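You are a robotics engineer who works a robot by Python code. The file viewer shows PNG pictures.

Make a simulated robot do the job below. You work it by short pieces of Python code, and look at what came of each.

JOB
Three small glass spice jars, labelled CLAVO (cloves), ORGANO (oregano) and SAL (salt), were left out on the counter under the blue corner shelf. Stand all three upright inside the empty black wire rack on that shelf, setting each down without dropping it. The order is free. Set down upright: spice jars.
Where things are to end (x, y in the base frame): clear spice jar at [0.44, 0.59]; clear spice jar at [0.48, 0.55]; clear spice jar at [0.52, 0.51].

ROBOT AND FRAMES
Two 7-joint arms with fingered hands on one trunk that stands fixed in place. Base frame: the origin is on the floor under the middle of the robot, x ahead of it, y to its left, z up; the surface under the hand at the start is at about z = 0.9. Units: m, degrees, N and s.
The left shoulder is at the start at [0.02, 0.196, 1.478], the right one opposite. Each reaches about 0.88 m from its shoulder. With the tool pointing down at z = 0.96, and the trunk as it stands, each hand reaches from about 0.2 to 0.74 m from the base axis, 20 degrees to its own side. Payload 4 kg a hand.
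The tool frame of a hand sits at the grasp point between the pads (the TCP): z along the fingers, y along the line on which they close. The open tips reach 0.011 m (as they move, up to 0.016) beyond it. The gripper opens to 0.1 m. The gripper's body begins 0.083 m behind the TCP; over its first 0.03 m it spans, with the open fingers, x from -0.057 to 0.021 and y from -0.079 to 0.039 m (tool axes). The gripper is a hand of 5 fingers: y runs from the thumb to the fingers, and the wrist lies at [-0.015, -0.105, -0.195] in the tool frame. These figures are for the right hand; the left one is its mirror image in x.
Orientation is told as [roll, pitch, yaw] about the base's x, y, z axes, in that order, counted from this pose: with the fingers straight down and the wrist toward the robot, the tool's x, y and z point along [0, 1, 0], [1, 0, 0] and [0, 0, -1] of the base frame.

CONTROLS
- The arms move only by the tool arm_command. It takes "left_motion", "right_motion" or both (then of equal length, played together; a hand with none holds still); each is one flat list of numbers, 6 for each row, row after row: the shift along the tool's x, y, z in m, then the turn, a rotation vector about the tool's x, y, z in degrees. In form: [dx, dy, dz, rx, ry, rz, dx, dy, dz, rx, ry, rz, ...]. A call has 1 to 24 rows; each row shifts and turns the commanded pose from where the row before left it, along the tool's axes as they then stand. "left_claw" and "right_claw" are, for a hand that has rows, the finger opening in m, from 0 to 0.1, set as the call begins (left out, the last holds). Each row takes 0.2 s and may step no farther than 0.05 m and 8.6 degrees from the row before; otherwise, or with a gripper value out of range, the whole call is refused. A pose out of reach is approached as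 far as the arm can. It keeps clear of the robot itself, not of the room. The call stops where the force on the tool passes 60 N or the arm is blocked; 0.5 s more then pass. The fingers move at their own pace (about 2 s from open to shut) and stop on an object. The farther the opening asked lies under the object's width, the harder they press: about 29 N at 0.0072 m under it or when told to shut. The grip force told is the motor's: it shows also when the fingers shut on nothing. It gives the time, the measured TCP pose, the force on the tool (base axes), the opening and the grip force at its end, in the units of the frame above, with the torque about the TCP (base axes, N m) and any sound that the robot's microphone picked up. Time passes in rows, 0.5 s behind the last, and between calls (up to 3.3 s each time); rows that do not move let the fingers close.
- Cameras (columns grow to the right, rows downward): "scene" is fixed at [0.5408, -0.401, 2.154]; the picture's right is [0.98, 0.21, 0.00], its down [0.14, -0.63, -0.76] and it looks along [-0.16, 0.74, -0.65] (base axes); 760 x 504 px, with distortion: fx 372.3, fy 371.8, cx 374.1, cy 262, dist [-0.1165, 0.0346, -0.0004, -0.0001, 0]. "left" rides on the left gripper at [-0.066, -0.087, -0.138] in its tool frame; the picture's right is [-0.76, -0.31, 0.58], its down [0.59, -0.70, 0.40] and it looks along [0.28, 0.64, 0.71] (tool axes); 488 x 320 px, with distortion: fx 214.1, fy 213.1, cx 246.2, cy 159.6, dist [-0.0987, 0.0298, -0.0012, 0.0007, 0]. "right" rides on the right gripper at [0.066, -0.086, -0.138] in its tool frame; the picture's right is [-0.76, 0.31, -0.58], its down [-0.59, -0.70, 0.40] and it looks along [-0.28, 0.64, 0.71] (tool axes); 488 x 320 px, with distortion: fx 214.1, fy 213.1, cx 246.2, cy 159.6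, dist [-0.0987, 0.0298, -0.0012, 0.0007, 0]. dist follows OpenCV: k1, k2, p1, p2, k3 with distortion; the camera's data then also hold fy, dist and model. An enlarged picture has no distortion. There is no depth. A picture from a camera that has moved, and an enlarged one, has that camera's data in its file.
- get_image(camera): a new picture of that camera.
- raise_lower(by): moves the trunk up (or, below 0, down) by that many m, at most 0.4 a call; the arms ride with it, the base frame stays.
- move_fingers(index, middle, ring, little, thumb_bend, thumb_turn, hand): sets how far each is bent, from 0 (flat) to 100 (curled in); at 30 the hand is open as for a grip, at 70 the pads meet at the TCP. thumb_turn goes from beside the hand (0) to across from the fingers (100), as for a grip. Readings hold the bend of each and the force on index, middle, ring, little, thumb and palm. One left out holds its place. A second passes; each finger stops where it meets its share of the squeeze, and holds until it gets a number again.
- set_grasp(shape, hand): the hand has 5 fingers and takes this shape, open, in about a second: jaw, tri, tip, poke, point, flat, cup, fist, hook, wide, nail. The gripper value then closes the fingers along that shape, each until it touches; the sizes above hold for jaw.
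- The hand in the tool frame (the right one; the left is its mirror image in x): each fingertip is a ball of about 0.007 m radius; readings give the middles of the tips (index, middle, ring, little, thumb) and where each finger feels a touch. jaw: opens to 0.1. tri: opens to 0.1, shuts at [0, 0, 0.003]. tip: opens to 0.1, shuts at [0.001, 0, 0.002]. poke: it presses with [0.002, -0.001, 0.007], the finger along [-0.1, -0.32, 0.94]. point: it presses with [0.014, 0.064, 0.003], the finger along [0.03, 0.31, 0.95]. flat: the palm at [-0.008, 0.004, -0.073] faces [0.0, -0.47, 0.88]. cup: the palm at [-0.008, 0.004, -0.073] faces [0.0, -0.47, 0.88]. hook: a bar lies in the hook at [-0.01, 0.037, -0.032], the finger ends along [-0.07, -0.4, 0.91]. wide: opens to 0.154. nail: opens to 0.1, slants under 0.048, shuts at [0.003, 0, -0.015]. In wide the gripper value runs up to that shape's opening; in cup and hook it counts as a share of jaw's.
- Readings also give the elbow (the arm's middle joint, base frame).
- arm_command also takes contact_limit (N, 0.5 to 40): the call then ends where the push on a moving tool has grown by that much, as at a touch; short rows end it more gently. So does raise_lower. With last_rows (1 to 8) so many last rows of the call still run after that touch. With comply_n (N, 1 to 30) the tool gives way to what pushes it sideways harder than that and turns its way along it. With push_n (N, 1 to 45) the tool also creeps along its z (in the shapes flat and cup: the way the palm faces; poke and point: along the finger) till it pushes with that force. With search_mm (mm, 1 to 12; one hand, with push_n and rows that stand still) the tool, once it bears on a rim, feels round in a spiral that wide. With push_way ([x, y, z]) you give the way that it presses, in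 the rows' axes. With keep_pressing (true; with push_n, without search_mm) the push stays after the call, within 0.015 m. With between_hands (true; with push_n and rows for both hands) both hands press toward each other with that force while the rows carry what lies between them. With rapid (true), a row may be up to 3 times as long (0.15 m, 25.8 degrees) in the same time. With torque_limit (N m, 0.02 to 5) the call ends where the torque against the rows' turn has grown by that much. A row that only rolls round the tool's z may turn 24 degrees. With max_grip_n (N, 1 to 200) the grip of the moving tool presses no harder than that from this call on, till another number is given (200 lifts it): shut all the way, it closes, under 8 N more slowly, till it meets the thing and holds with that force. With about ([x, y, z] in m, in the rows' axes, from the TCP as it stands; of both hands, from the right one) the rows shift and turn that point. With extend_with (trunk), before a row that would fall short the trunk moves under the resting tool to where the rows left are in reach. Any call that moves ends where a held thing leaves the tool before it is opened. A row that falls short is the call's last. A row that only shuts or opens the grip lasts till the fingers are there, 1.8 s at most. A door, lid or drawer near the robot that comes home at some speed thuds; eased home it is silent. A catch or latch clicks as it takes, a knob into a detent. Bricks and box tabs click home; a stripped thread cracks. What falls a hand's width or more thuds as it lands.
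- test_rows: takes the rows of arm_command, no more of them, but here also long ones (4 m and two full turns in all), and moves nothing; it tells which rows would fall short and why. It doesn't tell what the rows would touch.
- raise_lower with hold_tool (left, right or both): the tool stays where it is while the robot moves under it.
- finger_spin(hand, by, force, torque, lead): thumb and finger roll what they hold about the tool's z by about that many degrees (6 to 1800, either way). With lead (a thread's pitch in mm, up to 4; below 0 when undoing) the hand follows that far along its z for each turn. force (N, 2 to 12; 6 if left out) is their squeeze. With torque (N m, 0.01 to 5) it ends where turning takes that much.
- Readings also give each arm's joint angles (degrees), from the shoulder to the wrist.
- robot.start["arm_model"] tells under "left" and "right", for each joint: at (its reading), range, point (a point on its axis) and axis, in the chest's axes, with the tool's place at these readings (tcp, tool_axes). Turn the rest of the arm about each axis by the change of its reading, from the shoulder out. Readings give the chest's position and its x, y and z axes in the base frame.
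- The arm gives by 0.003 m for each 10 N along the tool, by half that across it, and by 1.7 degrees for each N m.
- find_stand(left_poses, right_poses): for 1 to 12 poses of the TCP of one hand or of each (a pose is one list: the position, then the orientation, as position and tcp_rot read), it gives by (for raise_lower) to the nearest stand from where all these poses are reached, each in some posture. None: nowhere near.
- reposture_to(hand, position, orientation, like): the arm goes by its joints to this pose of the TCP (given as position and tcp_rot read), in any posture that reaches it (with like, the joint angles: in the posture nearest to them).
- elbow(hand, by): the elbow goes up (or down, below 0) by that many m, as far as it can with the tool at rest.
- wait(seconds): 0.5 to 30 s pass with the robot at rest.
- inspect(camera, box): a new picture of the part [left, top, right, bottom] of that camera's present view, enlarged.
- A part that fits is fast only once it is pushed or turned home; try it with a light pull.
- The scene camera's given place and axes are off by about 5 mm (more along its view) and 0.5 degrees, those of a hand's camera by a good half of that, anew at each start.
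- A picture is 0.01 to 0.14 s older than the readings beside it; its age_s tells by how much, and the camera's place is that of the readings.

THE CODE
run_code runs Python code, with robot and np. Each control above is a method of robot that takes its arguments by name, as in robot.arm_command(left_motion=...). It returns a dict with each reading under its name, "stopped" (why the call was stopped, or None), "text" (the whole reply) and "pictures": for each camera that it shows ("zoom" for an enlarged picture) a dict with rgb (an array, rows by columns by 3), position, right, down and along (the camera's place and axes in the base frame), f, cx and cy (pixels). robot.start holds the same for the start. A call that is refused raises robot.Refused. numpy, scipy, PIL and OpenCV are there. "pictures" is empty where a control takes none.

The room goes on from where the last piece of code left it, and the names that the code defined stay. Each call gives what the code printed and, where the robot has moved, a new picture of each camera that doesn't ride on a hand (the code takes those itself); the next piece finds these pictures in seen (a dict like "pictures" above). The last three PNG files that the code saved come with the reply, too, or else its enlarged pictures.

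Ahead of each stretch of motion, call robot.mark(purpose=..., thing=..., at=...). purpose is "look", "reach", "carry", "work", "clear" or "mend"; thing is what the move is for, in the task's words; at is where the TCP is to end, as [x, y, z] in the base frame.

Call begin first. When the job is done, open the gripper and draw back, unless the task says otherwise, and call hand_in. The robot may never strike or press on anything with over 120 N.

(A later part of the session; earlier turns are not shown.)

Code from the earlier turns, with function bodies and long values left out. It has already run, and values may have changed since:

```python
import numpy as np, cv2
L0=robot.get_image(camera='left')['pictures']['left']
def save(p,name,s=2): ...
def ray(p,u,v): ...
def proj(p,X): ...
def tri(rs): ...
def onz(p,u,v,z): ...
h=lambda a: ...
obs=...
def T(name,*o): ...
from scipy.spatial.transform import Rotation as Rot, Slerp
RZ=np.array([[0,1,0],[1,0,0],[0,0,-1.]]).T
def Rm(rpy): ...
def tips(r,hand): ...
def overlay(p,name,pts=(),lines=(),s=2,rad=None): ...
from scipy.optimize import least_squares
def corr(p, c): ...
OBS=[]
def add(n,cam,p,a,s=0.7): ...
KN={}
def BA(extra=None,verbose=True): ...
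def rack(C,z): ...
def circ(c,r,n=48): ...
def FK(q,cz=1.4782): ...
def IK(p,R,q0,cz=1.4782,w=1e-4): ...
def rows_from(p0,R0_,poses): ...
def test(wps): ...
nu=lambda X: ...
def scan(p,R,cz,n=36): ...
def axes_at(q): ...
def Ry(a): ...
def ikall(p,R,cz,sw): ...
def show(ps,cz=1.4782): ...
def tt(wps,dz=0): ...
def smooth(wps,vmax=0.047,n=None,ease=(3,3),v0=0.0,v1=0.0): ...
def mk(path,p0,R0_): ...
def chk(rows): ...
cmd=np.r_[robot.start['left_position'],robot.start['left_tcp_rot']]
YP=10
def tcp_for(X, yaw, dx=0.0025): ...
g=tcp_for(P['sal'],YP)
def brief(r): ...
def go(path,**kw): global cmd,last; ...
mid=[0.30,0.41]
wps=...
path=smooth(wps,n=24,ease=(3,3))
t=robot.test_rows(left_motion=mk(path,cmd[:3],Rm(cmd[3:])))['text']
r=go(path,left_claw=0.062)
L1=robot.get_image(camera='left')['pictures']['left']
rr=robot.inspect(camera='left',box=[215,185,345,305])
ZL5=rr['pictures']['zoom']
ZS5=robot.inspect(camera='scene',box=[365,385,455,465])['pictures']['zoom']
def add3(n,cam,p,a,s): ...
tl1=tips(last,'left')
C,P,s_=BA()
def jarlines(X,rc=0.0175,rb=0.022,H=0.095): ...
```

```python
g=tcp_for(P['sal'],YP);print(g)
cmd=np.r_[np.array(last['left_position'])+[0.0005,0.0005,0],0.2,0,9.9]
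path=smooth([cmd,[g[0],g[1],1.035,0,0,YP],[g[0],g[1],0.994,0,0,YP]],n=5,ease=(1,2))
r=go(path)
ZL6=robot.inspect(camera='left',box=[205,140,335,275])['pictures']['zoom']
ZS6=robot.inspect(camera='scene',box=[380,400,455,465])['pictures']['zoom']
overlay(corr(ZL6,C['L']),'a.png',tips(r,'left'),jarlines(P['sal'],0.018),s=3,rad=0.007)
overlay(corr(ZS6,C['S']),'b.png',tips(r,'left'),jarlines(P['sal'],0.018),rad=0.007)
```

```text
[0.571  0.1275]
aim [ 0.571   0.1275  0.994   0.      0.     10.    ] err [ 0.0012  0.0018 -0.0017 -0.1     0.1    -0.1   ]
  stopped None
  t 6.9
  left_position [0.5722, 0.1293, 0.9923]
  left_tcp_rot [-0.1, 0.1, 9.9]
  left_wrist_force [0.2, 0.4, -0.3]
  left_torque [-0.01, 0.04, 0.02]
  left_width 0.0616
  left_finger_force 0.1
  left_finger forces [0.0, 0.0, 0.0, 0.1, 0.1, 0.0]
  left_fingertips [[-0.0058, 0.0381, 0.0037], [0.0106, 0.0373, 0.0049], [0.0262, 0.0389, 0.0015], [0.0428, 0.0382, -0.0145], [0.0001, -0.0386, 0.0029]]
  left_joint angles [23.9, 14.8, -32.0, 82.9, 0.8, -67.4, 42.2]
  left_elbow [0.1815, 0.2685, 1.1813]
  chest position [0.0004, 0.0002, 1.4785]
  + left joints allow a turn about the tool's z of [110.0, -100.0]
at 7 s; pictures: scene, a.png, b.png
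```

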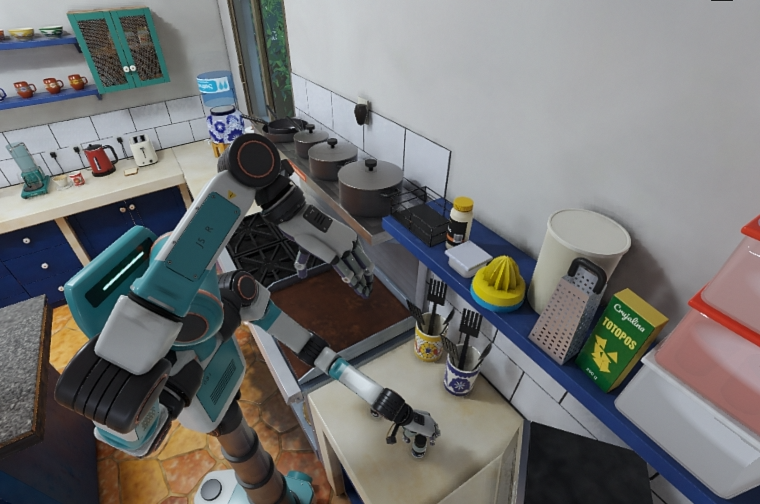

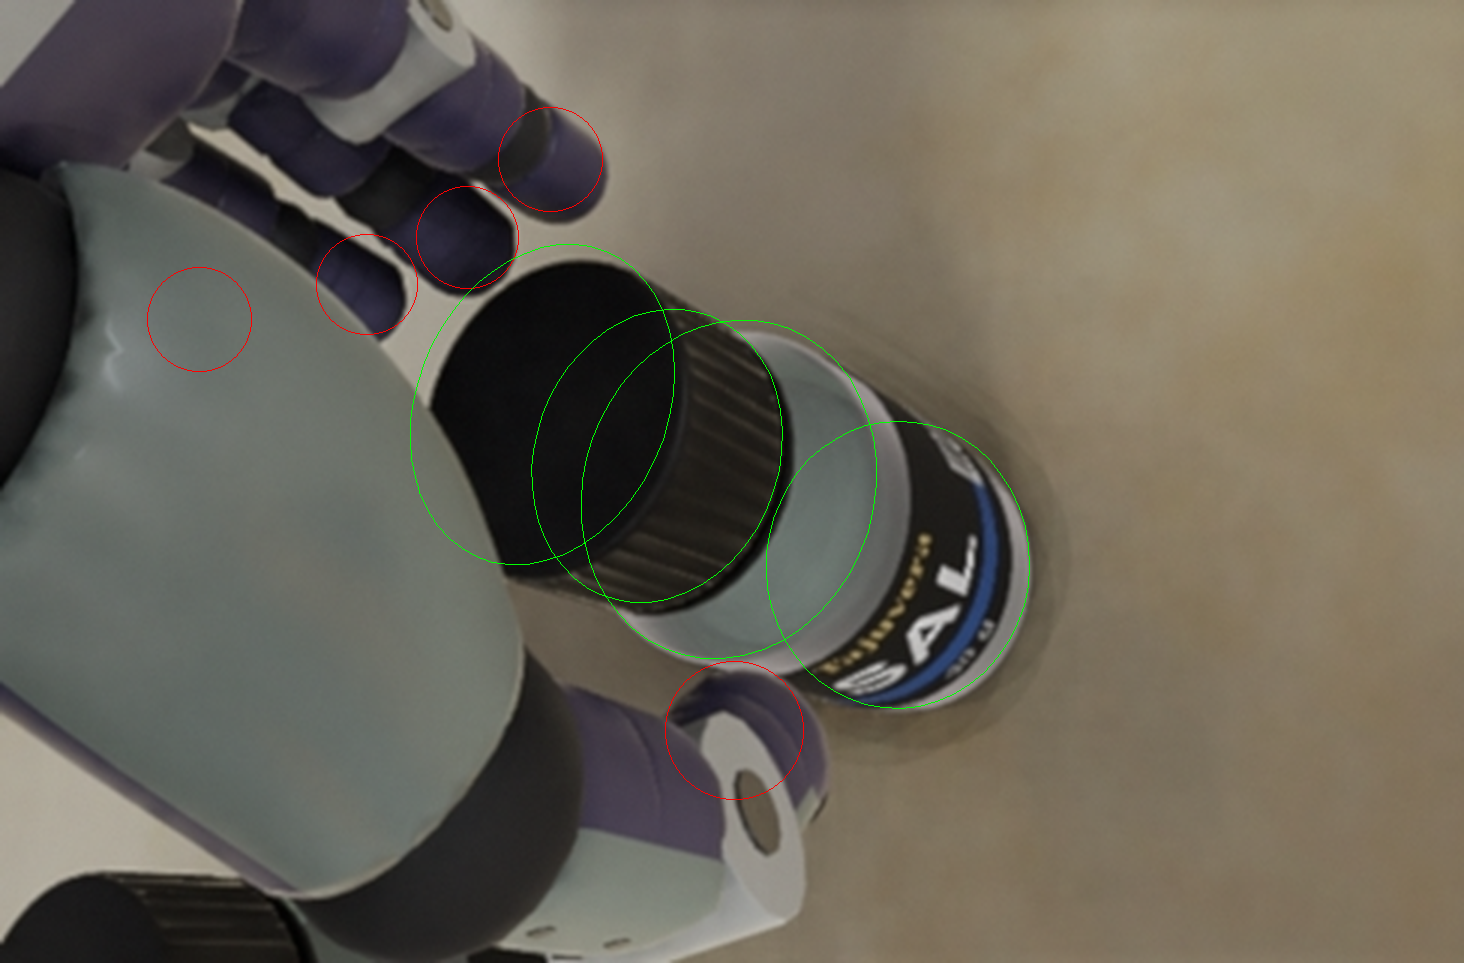

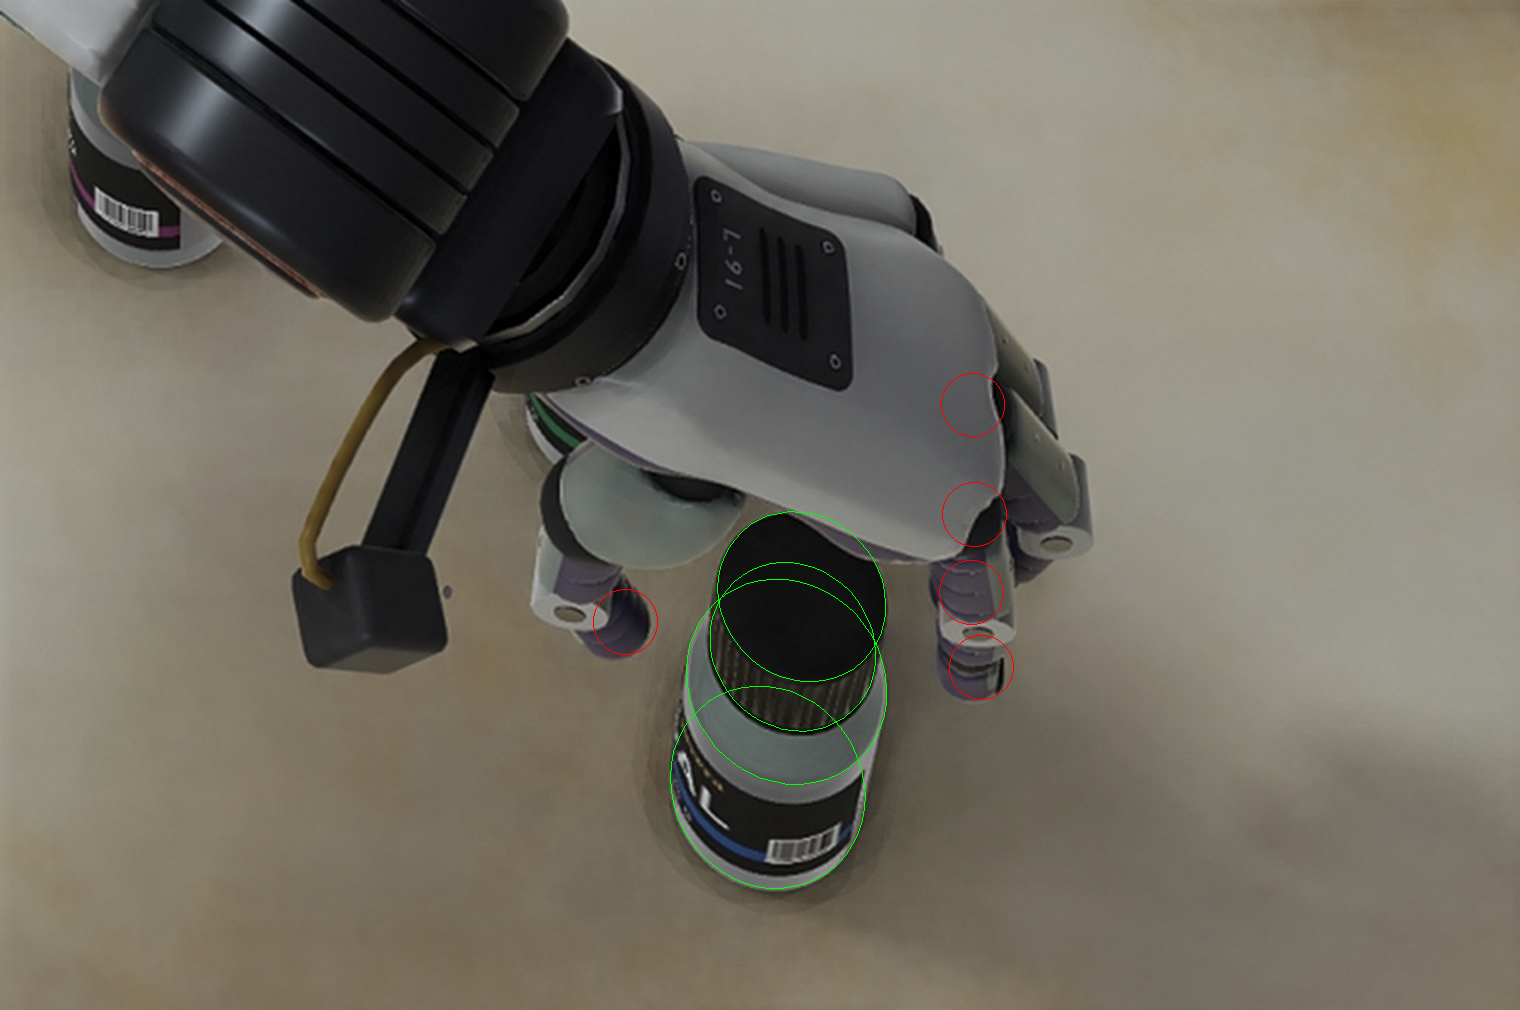

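```python
r=robot.arm_command(left_motion=[0]*6,left_claw=0.024,max_grip_n=14);last=r;print(r['text'])
ZL7=robot.inspect(camera='left',box=[205,140,335,275])['pictures']['zoom']
ZS7=robot.inspect(camera='scene',box=[380,400,455,465])['pictures']['zoom']
overlay(corr(ZL7,C['L']),'a.png',tips(r,'left'),jarlines(P['sal'],0.018),s=3,rad=0.007)
overlay(corr(ZS7,C['S']),'b.png',tips(r,'left'),jarlines(P['sal'],0.018),rad=0.007)
```

```text
t: 8.7
left_position: [0.5719, 0.1291, 0.9923]
left_tcp_rot: [-0.2, 0.1, 9.9]
left_wrist_force: [0.4, 0.0, -1.4]
left_mean force: [0.06, 0.0, -0.05]
left_torque: [0.0, 0.0, 0.0]
left_width: 0.0273
left_finger_force: 13.8
left_shape: jaw
left_bend: [59.0, 59.0, 66.0, 66.0, 56.0, 100.0]
left_finger forces: [7.9, 4.3, 0.0, 0.0, 12.0, 0.0]
left_fingertips: [[-0.0061, 0.0196, 0.0035], [0.0107, 0.0212, 0.0035], [0.0267, 0.0112, 0.0013], [0.0431, 0.0142, -0.0105], [0.0002, -0.0256, 0.0036]]
left_touch: [[-0.0034, 0.0165, 0.0036], [0.0097, 0.0159, 0.0038], -, -, [0.0009, -0.0196, 0.0021]]
left_joint angles: [23.9, 14.8, -32.0, 83.0, 0.7, -67.5, 42.2]
left_elbow: [0.1815, 0.2685, 1.1813]
right_position: [0.3826, 0.0189, 1.7545]
right_tcp_rot: [0.0, 0.1, 0.0]
right_wrist_force: [-0.6, -0.5, -0.7]
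right_mean force: [-0.03, 0.04, 0.06]
right_torque: [0.0, -0.01, 0.01]
right_width: 0.0997
right_finger_force: 0.0
right_shape: jaw
right_bend: [30.0, 30.0, 30.0, 30.0, 30.0, 98.0]
right_finger forces: [0.0, 0.1, 0.0, 0.0, 0.0, 0.0]
right_fingertips: [[0.006, 0.0552, 0.0001], [-0.0106, 0.0565, 0.004], [-0.0284, 0.0573, 0.0001], [-0.0436, 0.0527, -0.0209], [-0.0001, -0.0585, 0.003]]
right_joint angles: [151.4, 13.6, -89.6, 71.2, 110.8, -103.1, 60.0]
right_elbow: [0.1851, -0.2486, 1.7741]
left joints allow a turn about the tool's z of: [110.0, -100.0]
trunk travel left (down, up): [-0.675, 0.072]
chest position: [0.0006, 0.0003, 1.4785]
chest axes: [[1.0, -0.0001, -0.0017], [0.0001, 1.0, -0.0001], [0.0017, 0.0001, 1.0]]
at 9 s; pictures: scene, a.png, b.png
```

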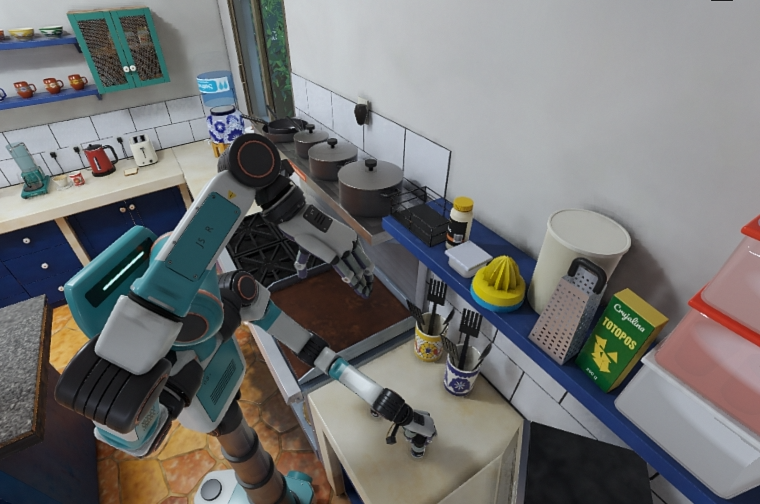

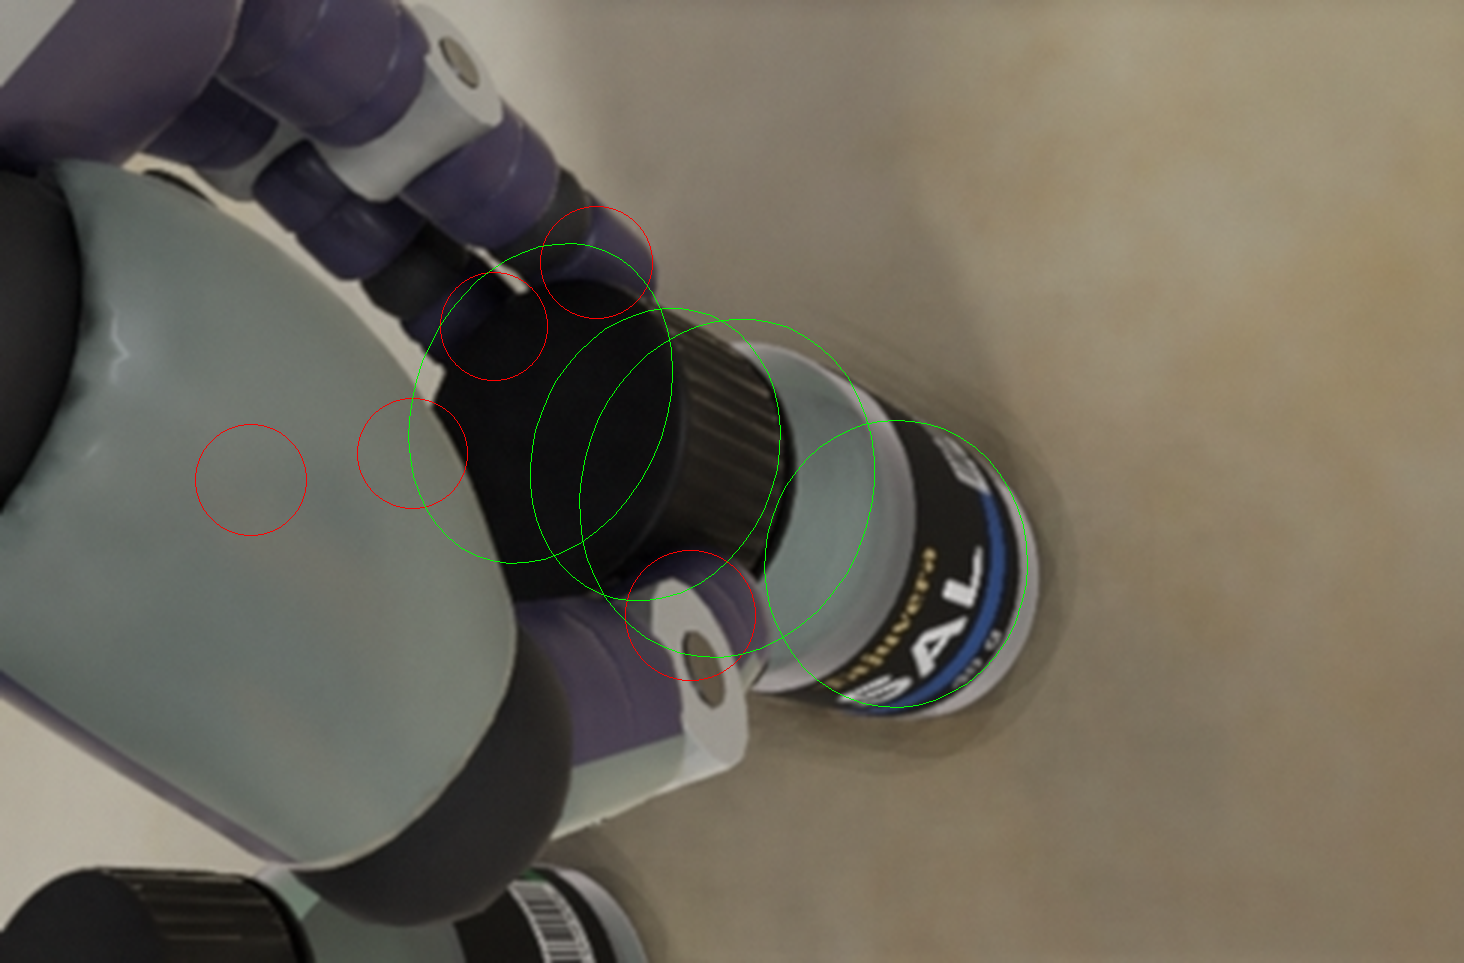

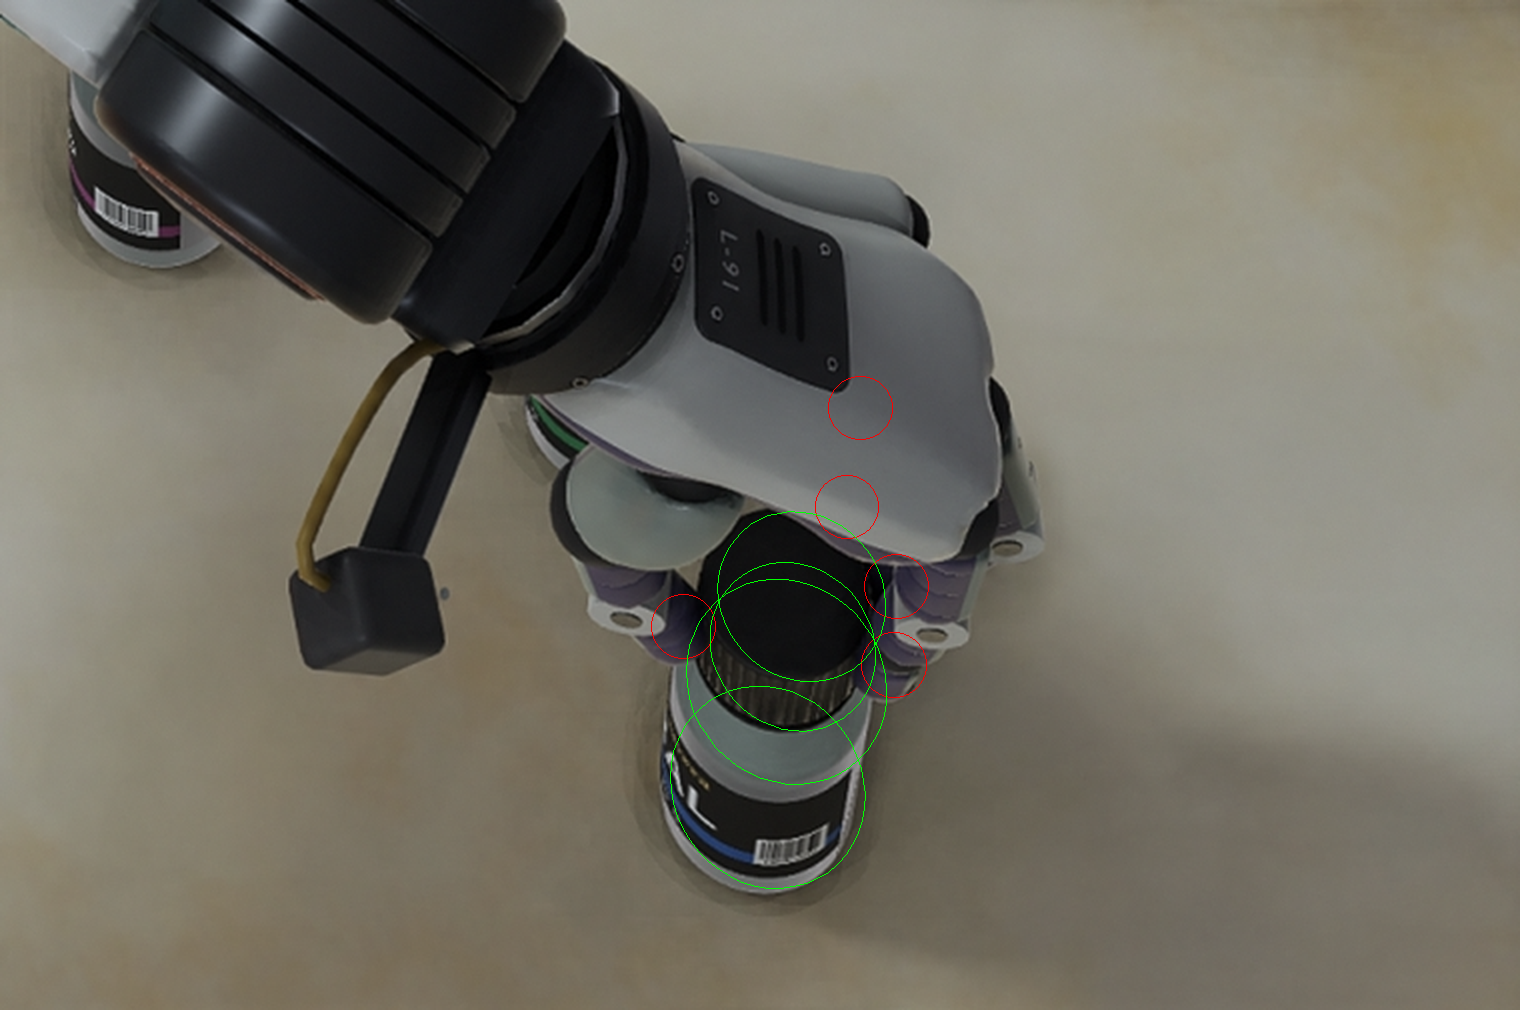

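```python
YS=40
JO=np.array([0.003,-0.0015,0]) # jar axis in the tool frame
def tcp_xy(X,yaw,jo=JO): return np.array(X[:2])-(Rm([0,0,yaw])@jo)[:2]
TG={'sal':np.array([0.523,0.511]),'oreg':np.array([0.483,0.551]),'clavo':np.array([0.443,0.591])}
def here(): return np.r_[last['left_position'],last['left_tcp_rot']]
def tst(path):
    rows=mk(path,cmd[:3],Rm(cmd[3:]));t=robot.test_rows(left_motion=rows)['text'].split('\n')[0];print(chk(rows),t);return t.startswith('every')
cmd=here();e=tcp_xy(TG['sal'],YS)
wps=[cmd,[0.566,0.134,1.07,0,0,10],[0.48,0.24,1.25,0,0,14],[0.40,0.345,1.50,0,0,22],[0.40,0.385,1.645,0,0,30],[0.445,0.435,1.70,0,0,36],[0.49,0.48,1.70,0,0,39],[e[0],e[1],1.685,0,0,YS]]
path=smooth(wps,n=24,ease=(2,2));tst(path)
for w in path: print(w.round(3),round(nu(w)[0],3))
```

```text
(24, np.float64(0.043), np.float64(3.0)) every row is in reach
[ 0.572  0.129  1.007 -0.154  0.077  9.904] 0.496
[ 0.57   0.131  1.035 -0.061  0.03   9.933] 0.495
[ 0.565  0.135  1.078  0.     0.    10.027] 0.495
[ 0.553  0.149  1.117  0.     0.    10.44 ] 0.496
[ 0.536  0.169  1.15   0.     0.    11.143] 0.499
[ 0.517  0.193  1.181  0.     0.    11.992] 0.502
[ 0.499  0.216  1.212  0.     0.    12.919] 0.506
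[ 0.482  0.238  1.245  0.     0.    13.874] 0.509
[ 0.467  0.255  1.281  0.     0.    14.823] 0.511
[ 0.451  0.272  1.318  0.     0.    15.813] 0.512
[ 0.436  0.289  1.354  0.     0.    16.875] 0.512
[ 0.421  0.305  1.391  0.     0.    18.037] 0.513
[ 0.409  0.32   1.43   0.     0.    19.332] 0.516
[ 0.402  0.335  1.47   0.     0.    20.79 ] 0.521
[ 0.4    0.348  1.51   0.     0.    22.432] 0.529
[ 0.4    0.358  1.552  0.     0.    24.353] 0.536
[ 0.4    0.368  1.594  0.     0.    26.585] 0.543
[ 0.4    0.381  1.635  0.     0.    29.235] 0.552
[ 0.409  0.4    1.671  0.     0.    32.193] 0.572
[ 0.434  0.424  1.697  0.     0.    34.969] 0.607
[ 0.464  0.455  1.7    0.     0.    37.525] 0.649
[ 0.495  0.484  1.7    0.     0.    39.183] 0.692
[ 0.516  0.502  1.691  0.     0.    39.822] 0.719
[ 0.526  0.51   1.685  0.     0.    40.   ] 0.732
at 9 s; pictures: scene
```

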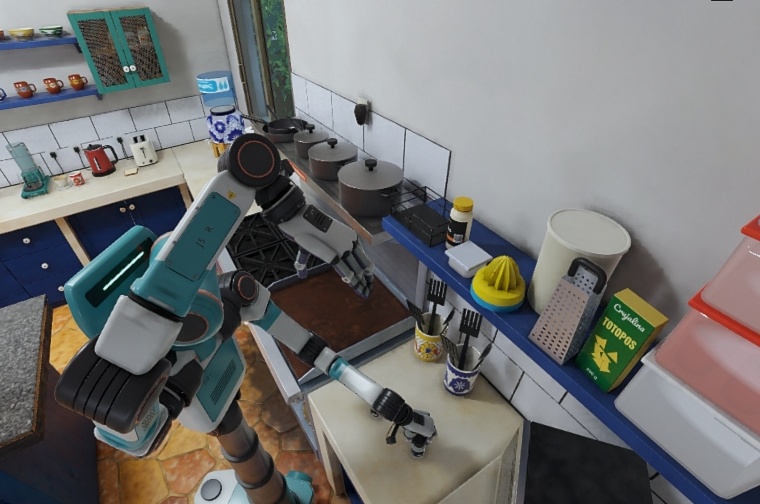

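```python
robot.mark(purpose='carry',thing='SAL spice jar',at=[float(e[0]),float(e[1]),1.612])
r=go(path)
L8=robot.get_image(camera='left')['pictures']['left']
ZS8=robot.inspect(camera='scene',box=[375,150,490,260])['pictures']['zoom']
FL,FR,BL=rack(C,1.523);BR=FR+BL-FL
def racklines(): 
    b=np.array([FL,FR,BR,BL,FL]);return [b,b+[0,0,0.063]]
def heldtop(r,jo=JO): return np.array(r['left_position'])+Rm(r['left_tcp_rot'])@(jo+[0,0,-0.008])
overlay(corr(L8,C['L']),'a.png',lines=racklines()+jarlines(heldtop(r),0.018),s=3)
overlay(corr(ZS8,C['S']),'b.png',lines=racklines()+jarlines(heldtop(r),0.018))
```

```text
aim [ 0.5261  0.5097  1.685   0.      0.     40.    ] err [-0.008   0.0007  0.0014 -0.2    -0.1     0.3   ]
  stopped None
  t 14.2
  left_position [0.5181, 0.5104, 1.6864]
  left_tcp_rot [-0.2, -0.1, 40.3]
  left_wrist_force [0.1, 0.4, -1.7]
  left_torque [0.01, 0.05, 0.02]
  left_width 0.0266
  left_finger_force 9.5
  left_finger forces [5.7, 3.2, 0.0, 0.1, 8.2, 0.1]
  left_fingertips [[-0.0057, 0.0187, 0.0032], [0.01, 0.0207, 0.0035], [0.0267, 0.0112, 0.0013], [0.0431, 0.0142, -0.0105], [-0.0012, -0.0245, 0.003]]
  left_joint angles [138.8, 47.0, -99.6, 48.0, 73.4, -100.9, 30.1]
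  left_elbow [0.1927, 0.4258, 1.6689]
  chest position [-0.0002, 0.0004, 1.4785]
  + left_touch [[-0.0044, 0.0146, 0.0047], [0.0084, 0.0167, 0.0049], None, None, [0.0008, -0.0199, 0.0031]]
  + left joints allow a turn about the tool's z of [50.0, -50.0]
1.523 [0.3759 0.5804 1.523 ] [0.5151 0.4399 1.523 ] [0.4726 0.6768 1.523 ] c [0.4938 0.5584 1.523 ] 0.19771310705096057 0.13650307155657673 [0.064  0.0647 0.0621]
at 14 s; pictures: scene, a.png, b.png
```

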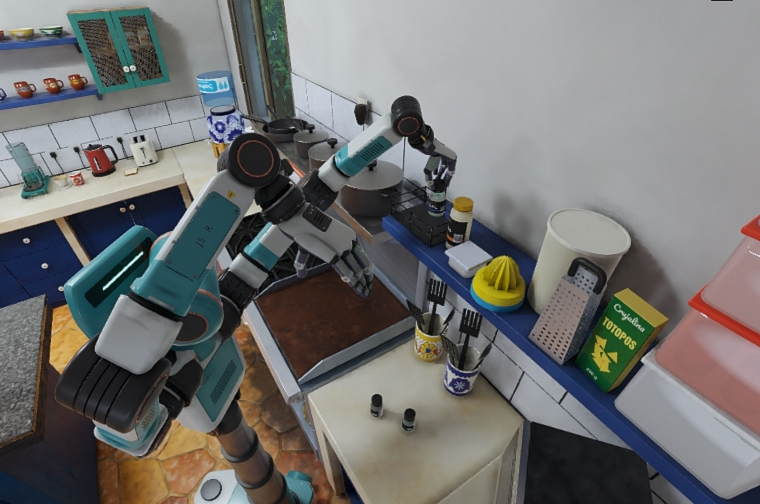

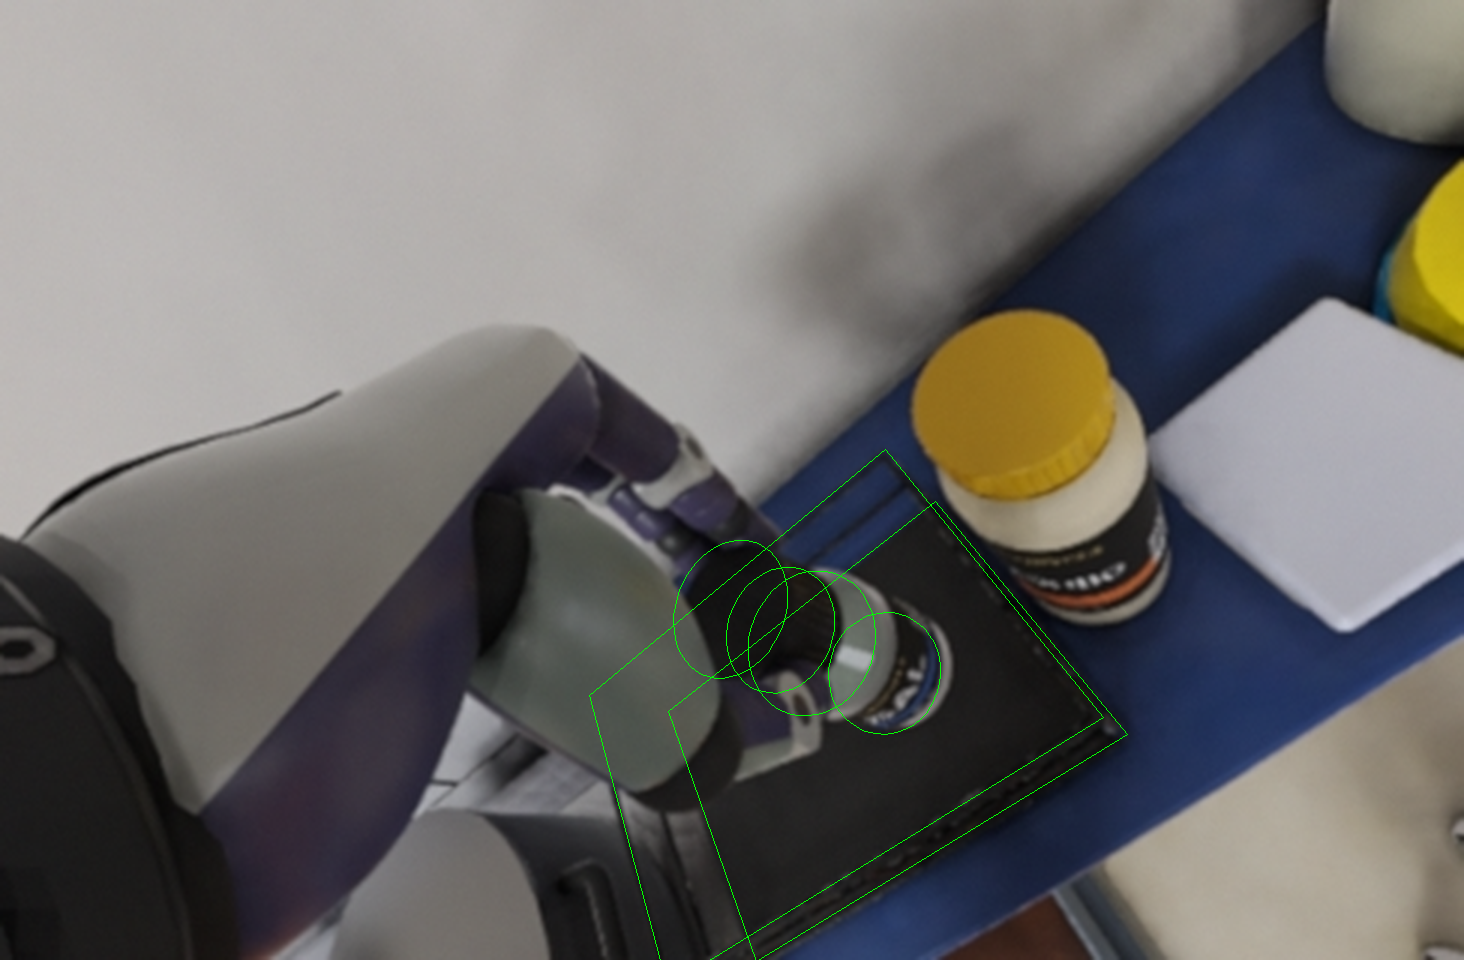

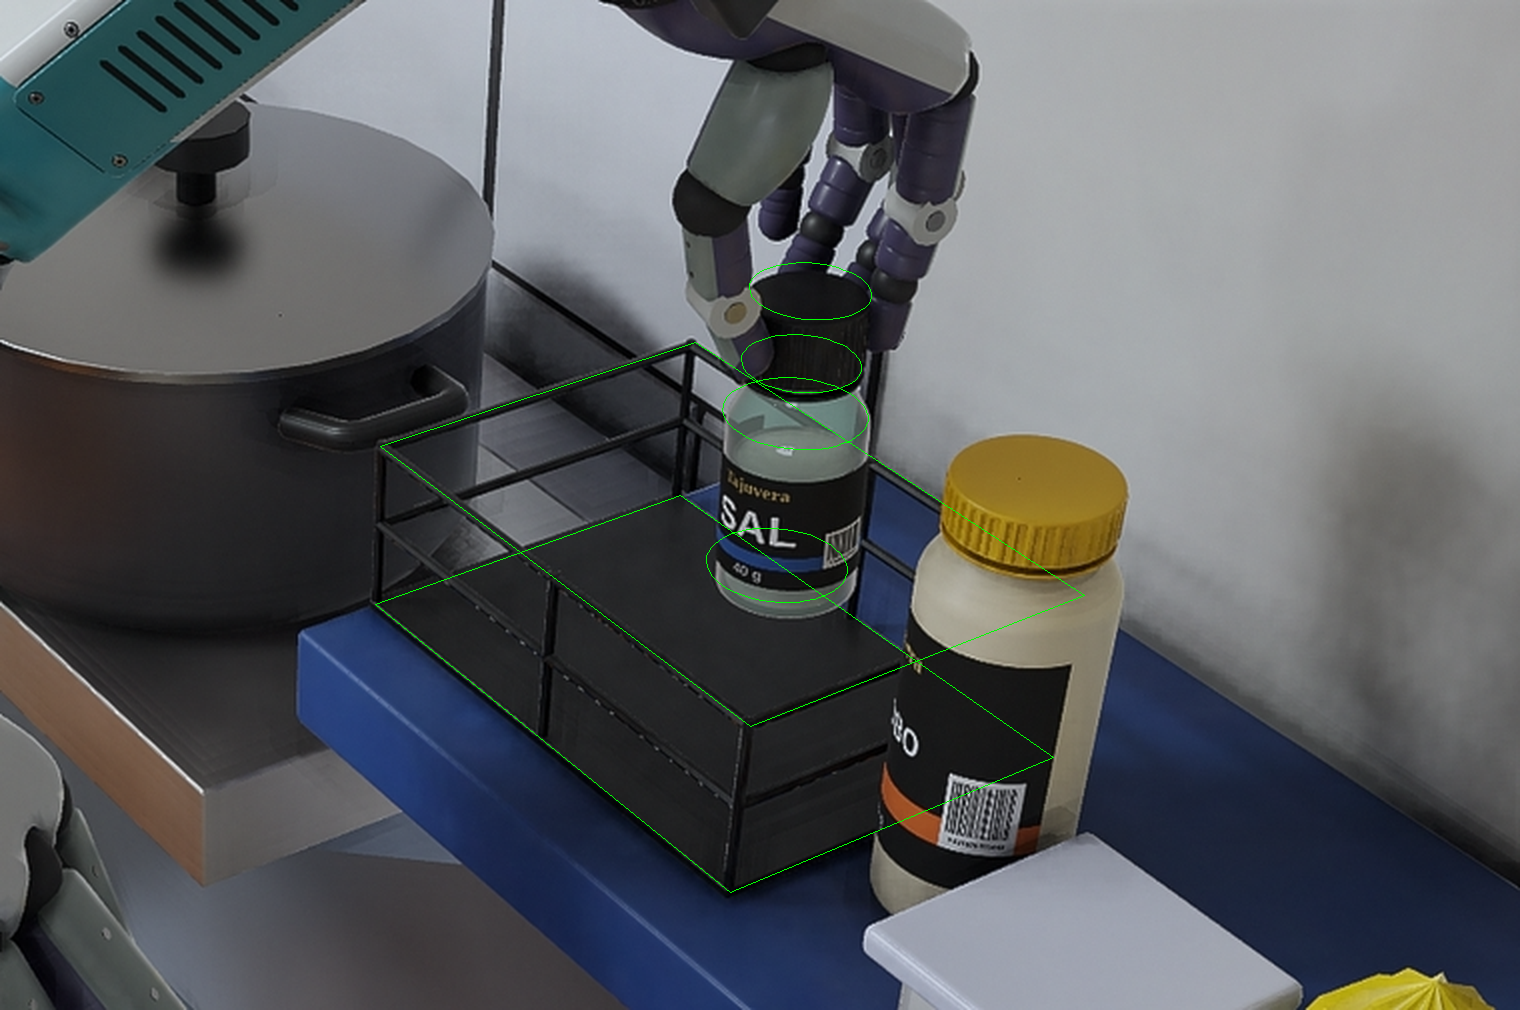

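```python
CAMOFF=Rm(robot.start['left_tcp_rot']).T@(L0['position']-robot.start['left_position']);CAMR=Rm(robot.start['left_tcp_rot']).T@np.c_[L0['right'],L0['down'],L0['along']]
def tcp_from_pic(p):
    R=np.c_[p['right'],p['down'],p['along']]@np.linalg.inv(CAMR); return p['position']-R@np.array([-0.066,-0.087,-0.138]),Rot.from_matrix(R@RZ.T).as_euler('xyz',degrees=True)
print(CAMOFF,tcp_from_pic(L0),tcp_from_pic(L8),tcp_from_pic(ZL7),tcp_from_pic(L1))
ZL8=robot.inspect(camera='left',box=[215,135,400,275])['pictures']['zoom']
def bright(p,gm=0.55):
    q=dict(p);q['rgb']=(255*(p['rgb']/255.)**gm).astype(np.uint8);return q
save(bright(ZL8),'a.png',3)
save(bright(ZS8),'b.png',2)
```

```text
[-0.0672 -0.0875 -0.1371] (array([0.2493, 0.2879, 1.7535]), array([-0. ,  0.1,  0.1])) (array([0.5192, 0.5095, 1.6851]), array([-0.0021, -0.0829, 40.4165])) (array([0.5708, 0.1281, 0.992 ]), array([-0.1445,  0.1778,  9.903 ])) (array([0.5674, 0.1298, 1.0758]), array([0.3276, 0.1031, 9.8516]))
at 14 s; pictures: a.png, b.png
```

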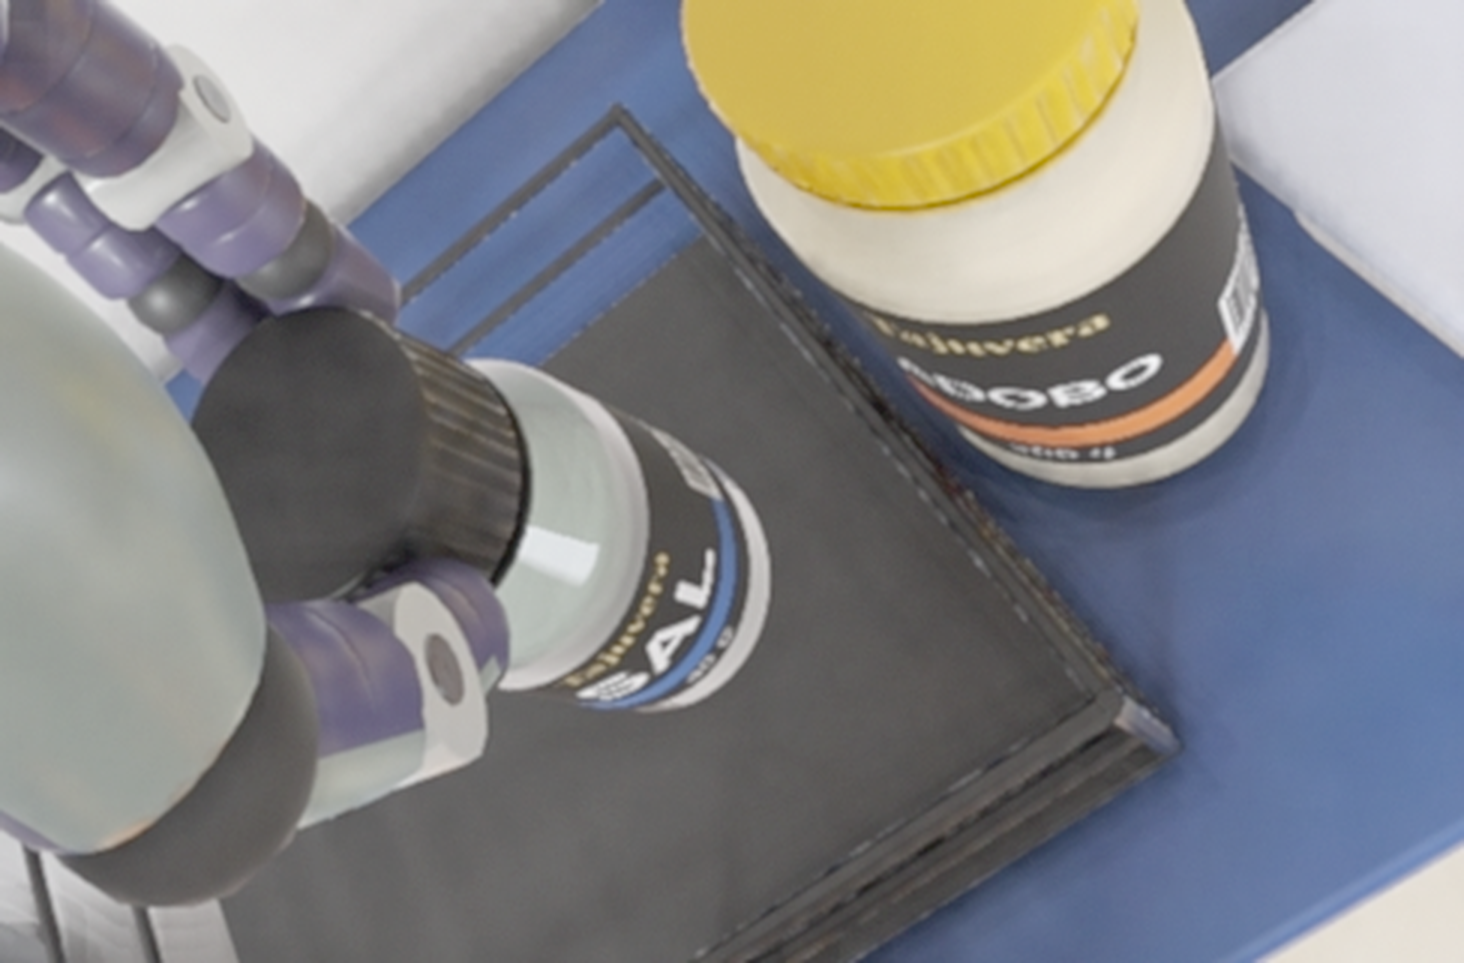

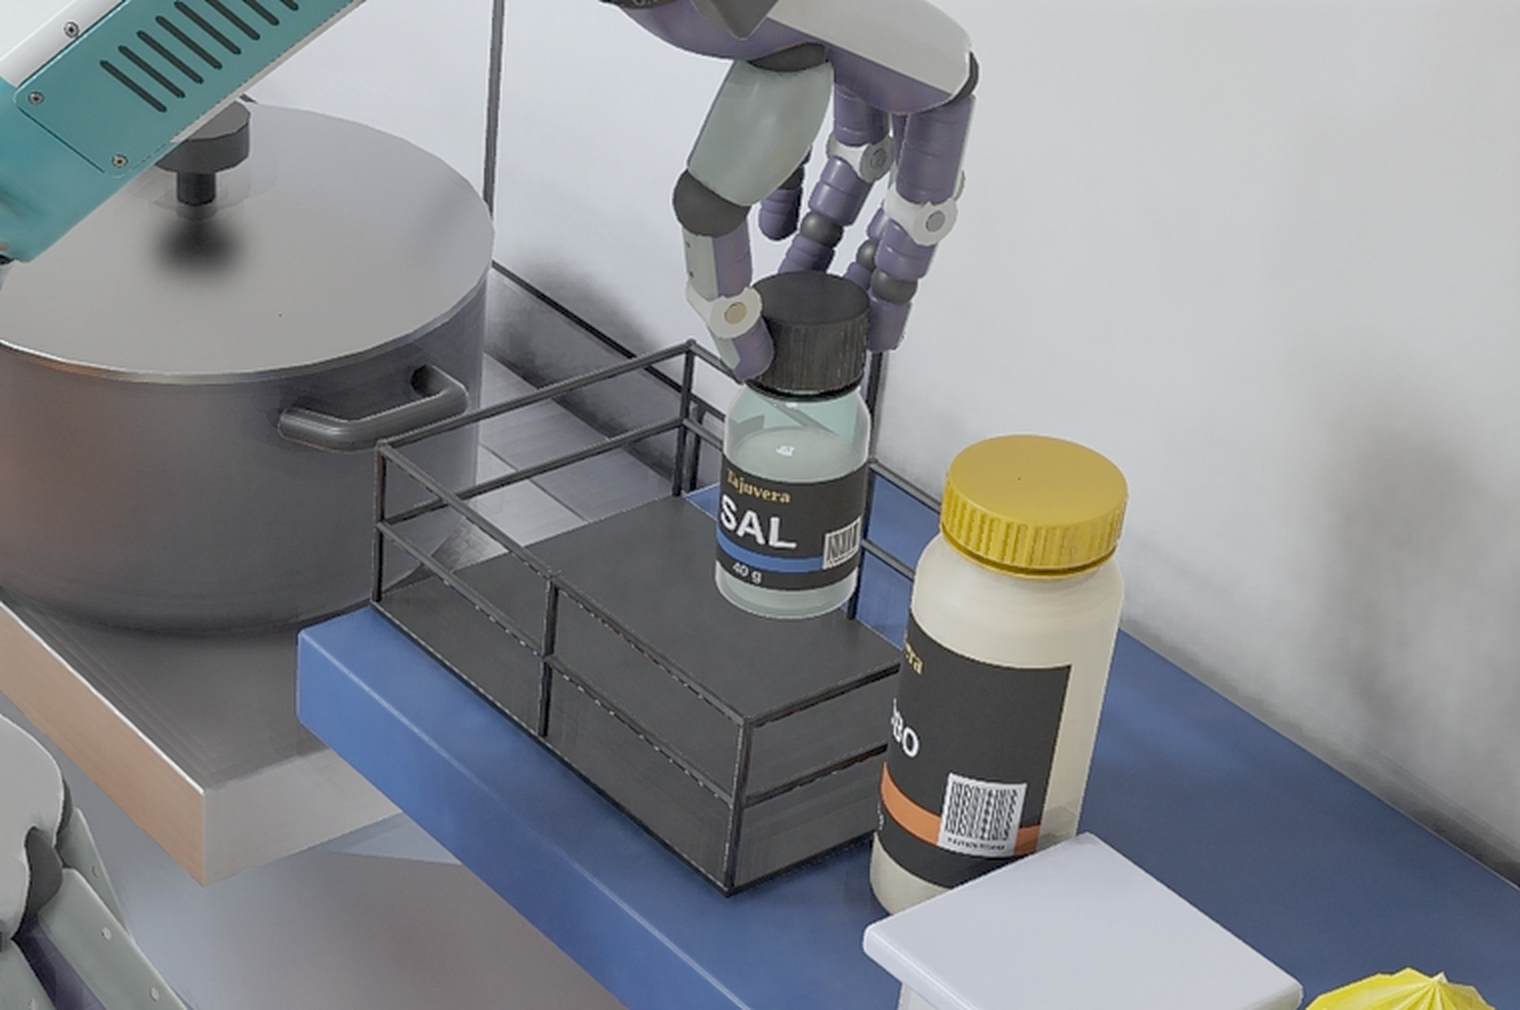

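```python
def TM(w): M=np.eye(4);M[:3,:3]=Rm(w[3:]);M[:3,3]=w[:3];return M
def WM(M): return np.r_[M[:3,3],Rot.from_matrix(M[:3,:3]@RZ.T).as_euler('xyz',degrees=True)]
st=np.r_[robot.start['left_position'],robot.start['left_tcp_rot']]
REL=[(st,[0.5625,0.1326,1.075,0,0,10]),([0.5664,0.1303,1.0766,0.2,0,9.9],[0.571,0.1275,0.994,0,0,10]),([0.5719,0.1291,0.9923,-0.2,0.1,9.9],[0.5261,0.5097,1.685,0,0,40])]
CH=[np.eye(4)]
for a,b in REL: CH.append(CH[-1]@np.linalg.inv(TM(np.array(a,float)))@TM(np.array(b,float)))
MEAS=[(CH[0],np.array([0.2495,0.2885,1.754,0,0.1,0.1])),(CH[1],np.array([0.5666,0.1298,1.0762,0.3,0.05,9.9])),(CH[2],np.array([0.5716,0.1288,0.9922,-0.15,0.1,9.9])),(CH[3],np.array([0.5187,0.510,1.6858,-0.1,-0.1,40.35]))]
def fitT0(pr=True):
    def f(x): return np.concatenate([(WM(TM(x)@M)-m)/np.r_[[0.001]*3,[0.3]*3] for M,m in MEAS])
    s=least_squares(f,st,x_scale=[.001]*3+[.3]*3)
    if pr: print(s.x,'\n',s.fun.reshape(-1,6).round(1))
    return s.x
x0=fitT0();print('cmd now',WM(TM(x0)@CH[-1]))
add3('rFRt','L',ZL8,(1168,745),2.5);add('rFRt','S',ZS8,(744,721),1.0)
add3('rFRb','L',ZL8,(1112,700),6);add('rFRb','S',ZS8,(732,886),1.5)
add3('mayo','L',L8,(1012,388),1.0);add('mayo','S',ZS8,(1039,480),1.0)
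C,P,s_=BA();print(s_.fun[-16:].round(1))
print(onz(corr(ZL8,C['L']),(619+.5)/3-.5,(110+.5)/3-.5,P['rFRt'][2]))
# held jar ends
top,e1=tri([ray(corr(ZS8,C['S']),*h((811,299))),ray(corr(ZL8,C['L']),303/3,455/3)]);print('top',top,e1)
```

```text
[ 0.2502  0.2883  1.7537 -0.0657 -0.1486  0.1567] 
 [[ 0.7 -0.2 -0.3 -0.2 -0.8  0.2]
 [-0.6  1.6 -0.4 -1.4 -0.9  0.5]
 [-0.6 -0.6  1.1 -0.5 -1.1  0.9]
 [ 0.6 -0.8 -0.4 -0.5 -0.4 -0.3]]
cmd now [ 0.5193  0.5092  1.6854 -0.2604 -0.234  40.2573]
cost 11.9324812029387 108
S [-0.0018 -0.0027 -0.0091] [ 0.6363 -0.2137 -0.1399]
L [-0.002   0.      0.0039] [-0.1508  0.0634  0.3158]
R [-0.0001  0.0008  0.0012] [-0.0411  0.1838 -0.3626]
clavo [0.4054 0.2406 1.004 ] [0.0011 0.0019 0.0033]
f1 [0.6531 0.5234 1.2164] [0.0019 0.0038 0.0044]
f2 [0.7177 0.4989 1.2195] [0.002  0.0037 0.0043]
gFL [0.7606 0.1618 1.5233] [0.0014 0.0019 0.0019]
gFR [0.8234 0.0992 1.5235] [0.0016 0.0019 0.002 ]
jt [0.6956 0.2943 1.6355] [0.0013 0.0021 0.0017]
mayo [0.5864 0.4557 1.6718] [0.0011 0.0016 0.0017]
oreg [0.5235 0.2106 1.0039] [0.0011 0.0019 0.0033]
rFR [0.5143 0.4397 1.5233] [0.0012 0.0027 0.0022]
rFRb [0.5147 0.4515 1.5172] [0.0013 0.0034 0.0031]
rFRt [0.5118 0.4332 1.5926] [0.001  0.0015 0.0018]
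sal [0.5707 0.1298 1.0039] [0.0011 0.0017 0.0033]
[ 0.2 -1.5 -0.9 -0.  -0.3  1.8  0.6  0.   0.2  0.5  0.3 -0.2  0.2 -0.1
 -0.2 -0. ]
[0.6068 0.5328 1.5926]
top [0.5143 0.5087 1.6935] [0.0003, 0.0003]
at 14 s; pictures: none, as the robot has not moved
```

```python
def circ3(c,axis,r,n=90):
    a=np.cross(axis,[0,1,0.]);a/=np.linalg.norm(a);b=np.cross(axis,a);t=np.linspace(0,2*np.pi,n+1)
    return c+r*(np.outer(np.cos(t),a)+np.outer(np.sin(t),b))
def fitbase(top,views,r=0.0213):
    def f(x):
        axis=(top-x)/np.linalg.norm(top-x);res=[]
        for q,s,pts in views:
            uv=(proj(q,circ3(x,axis,r,720))+.5)*s-.5
            for p_ in pts: res.append(np.min(np.linalg.norm(uv-p_,axis=1)))
        return np.array(res)
    s=least_squares(f,top-[0,0,0.095],diff_step=1e-4,x_scale=0.001);return s.x,s.fun.round(1)
qs=corr(ZS8,C['S']);ql=corr(ZL8,C['L'])
b,res=fitbase(top,[(qs,2,[(718,585),(740,607),(790,618),(830,611),(854,592)]),(ql,3,[(771,575),(760,640),(715,692),(660,712),(758,520)])])
print(b,res,top-b,np.degrees(np.arctan2((top-b)[:2],(top-b)[2])))
axis=(top-b)/np.linalg.norm(top-b)
ls=[circ3(top,axis,0.018),circ3(top-0.024*axis,axis,0.018),circ3(top-0.044*axis,axis,0.022),circ3(b,axis,0.0213)]
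overlay(bright(ql),'a.png',lines=ls,s=3);overlay(bright(qs),'b.png',lines=ls)
```

```text
[0.5178 0.5086 1.5958] [1.  0.3 0.1 0.6 0.4 0.7 0.4 0.9 0.7 0.7] [-0.0035  0.0001  0.0977] [-2.0662  0.0755]
at 14 s; pictures: a.png, b.png
```

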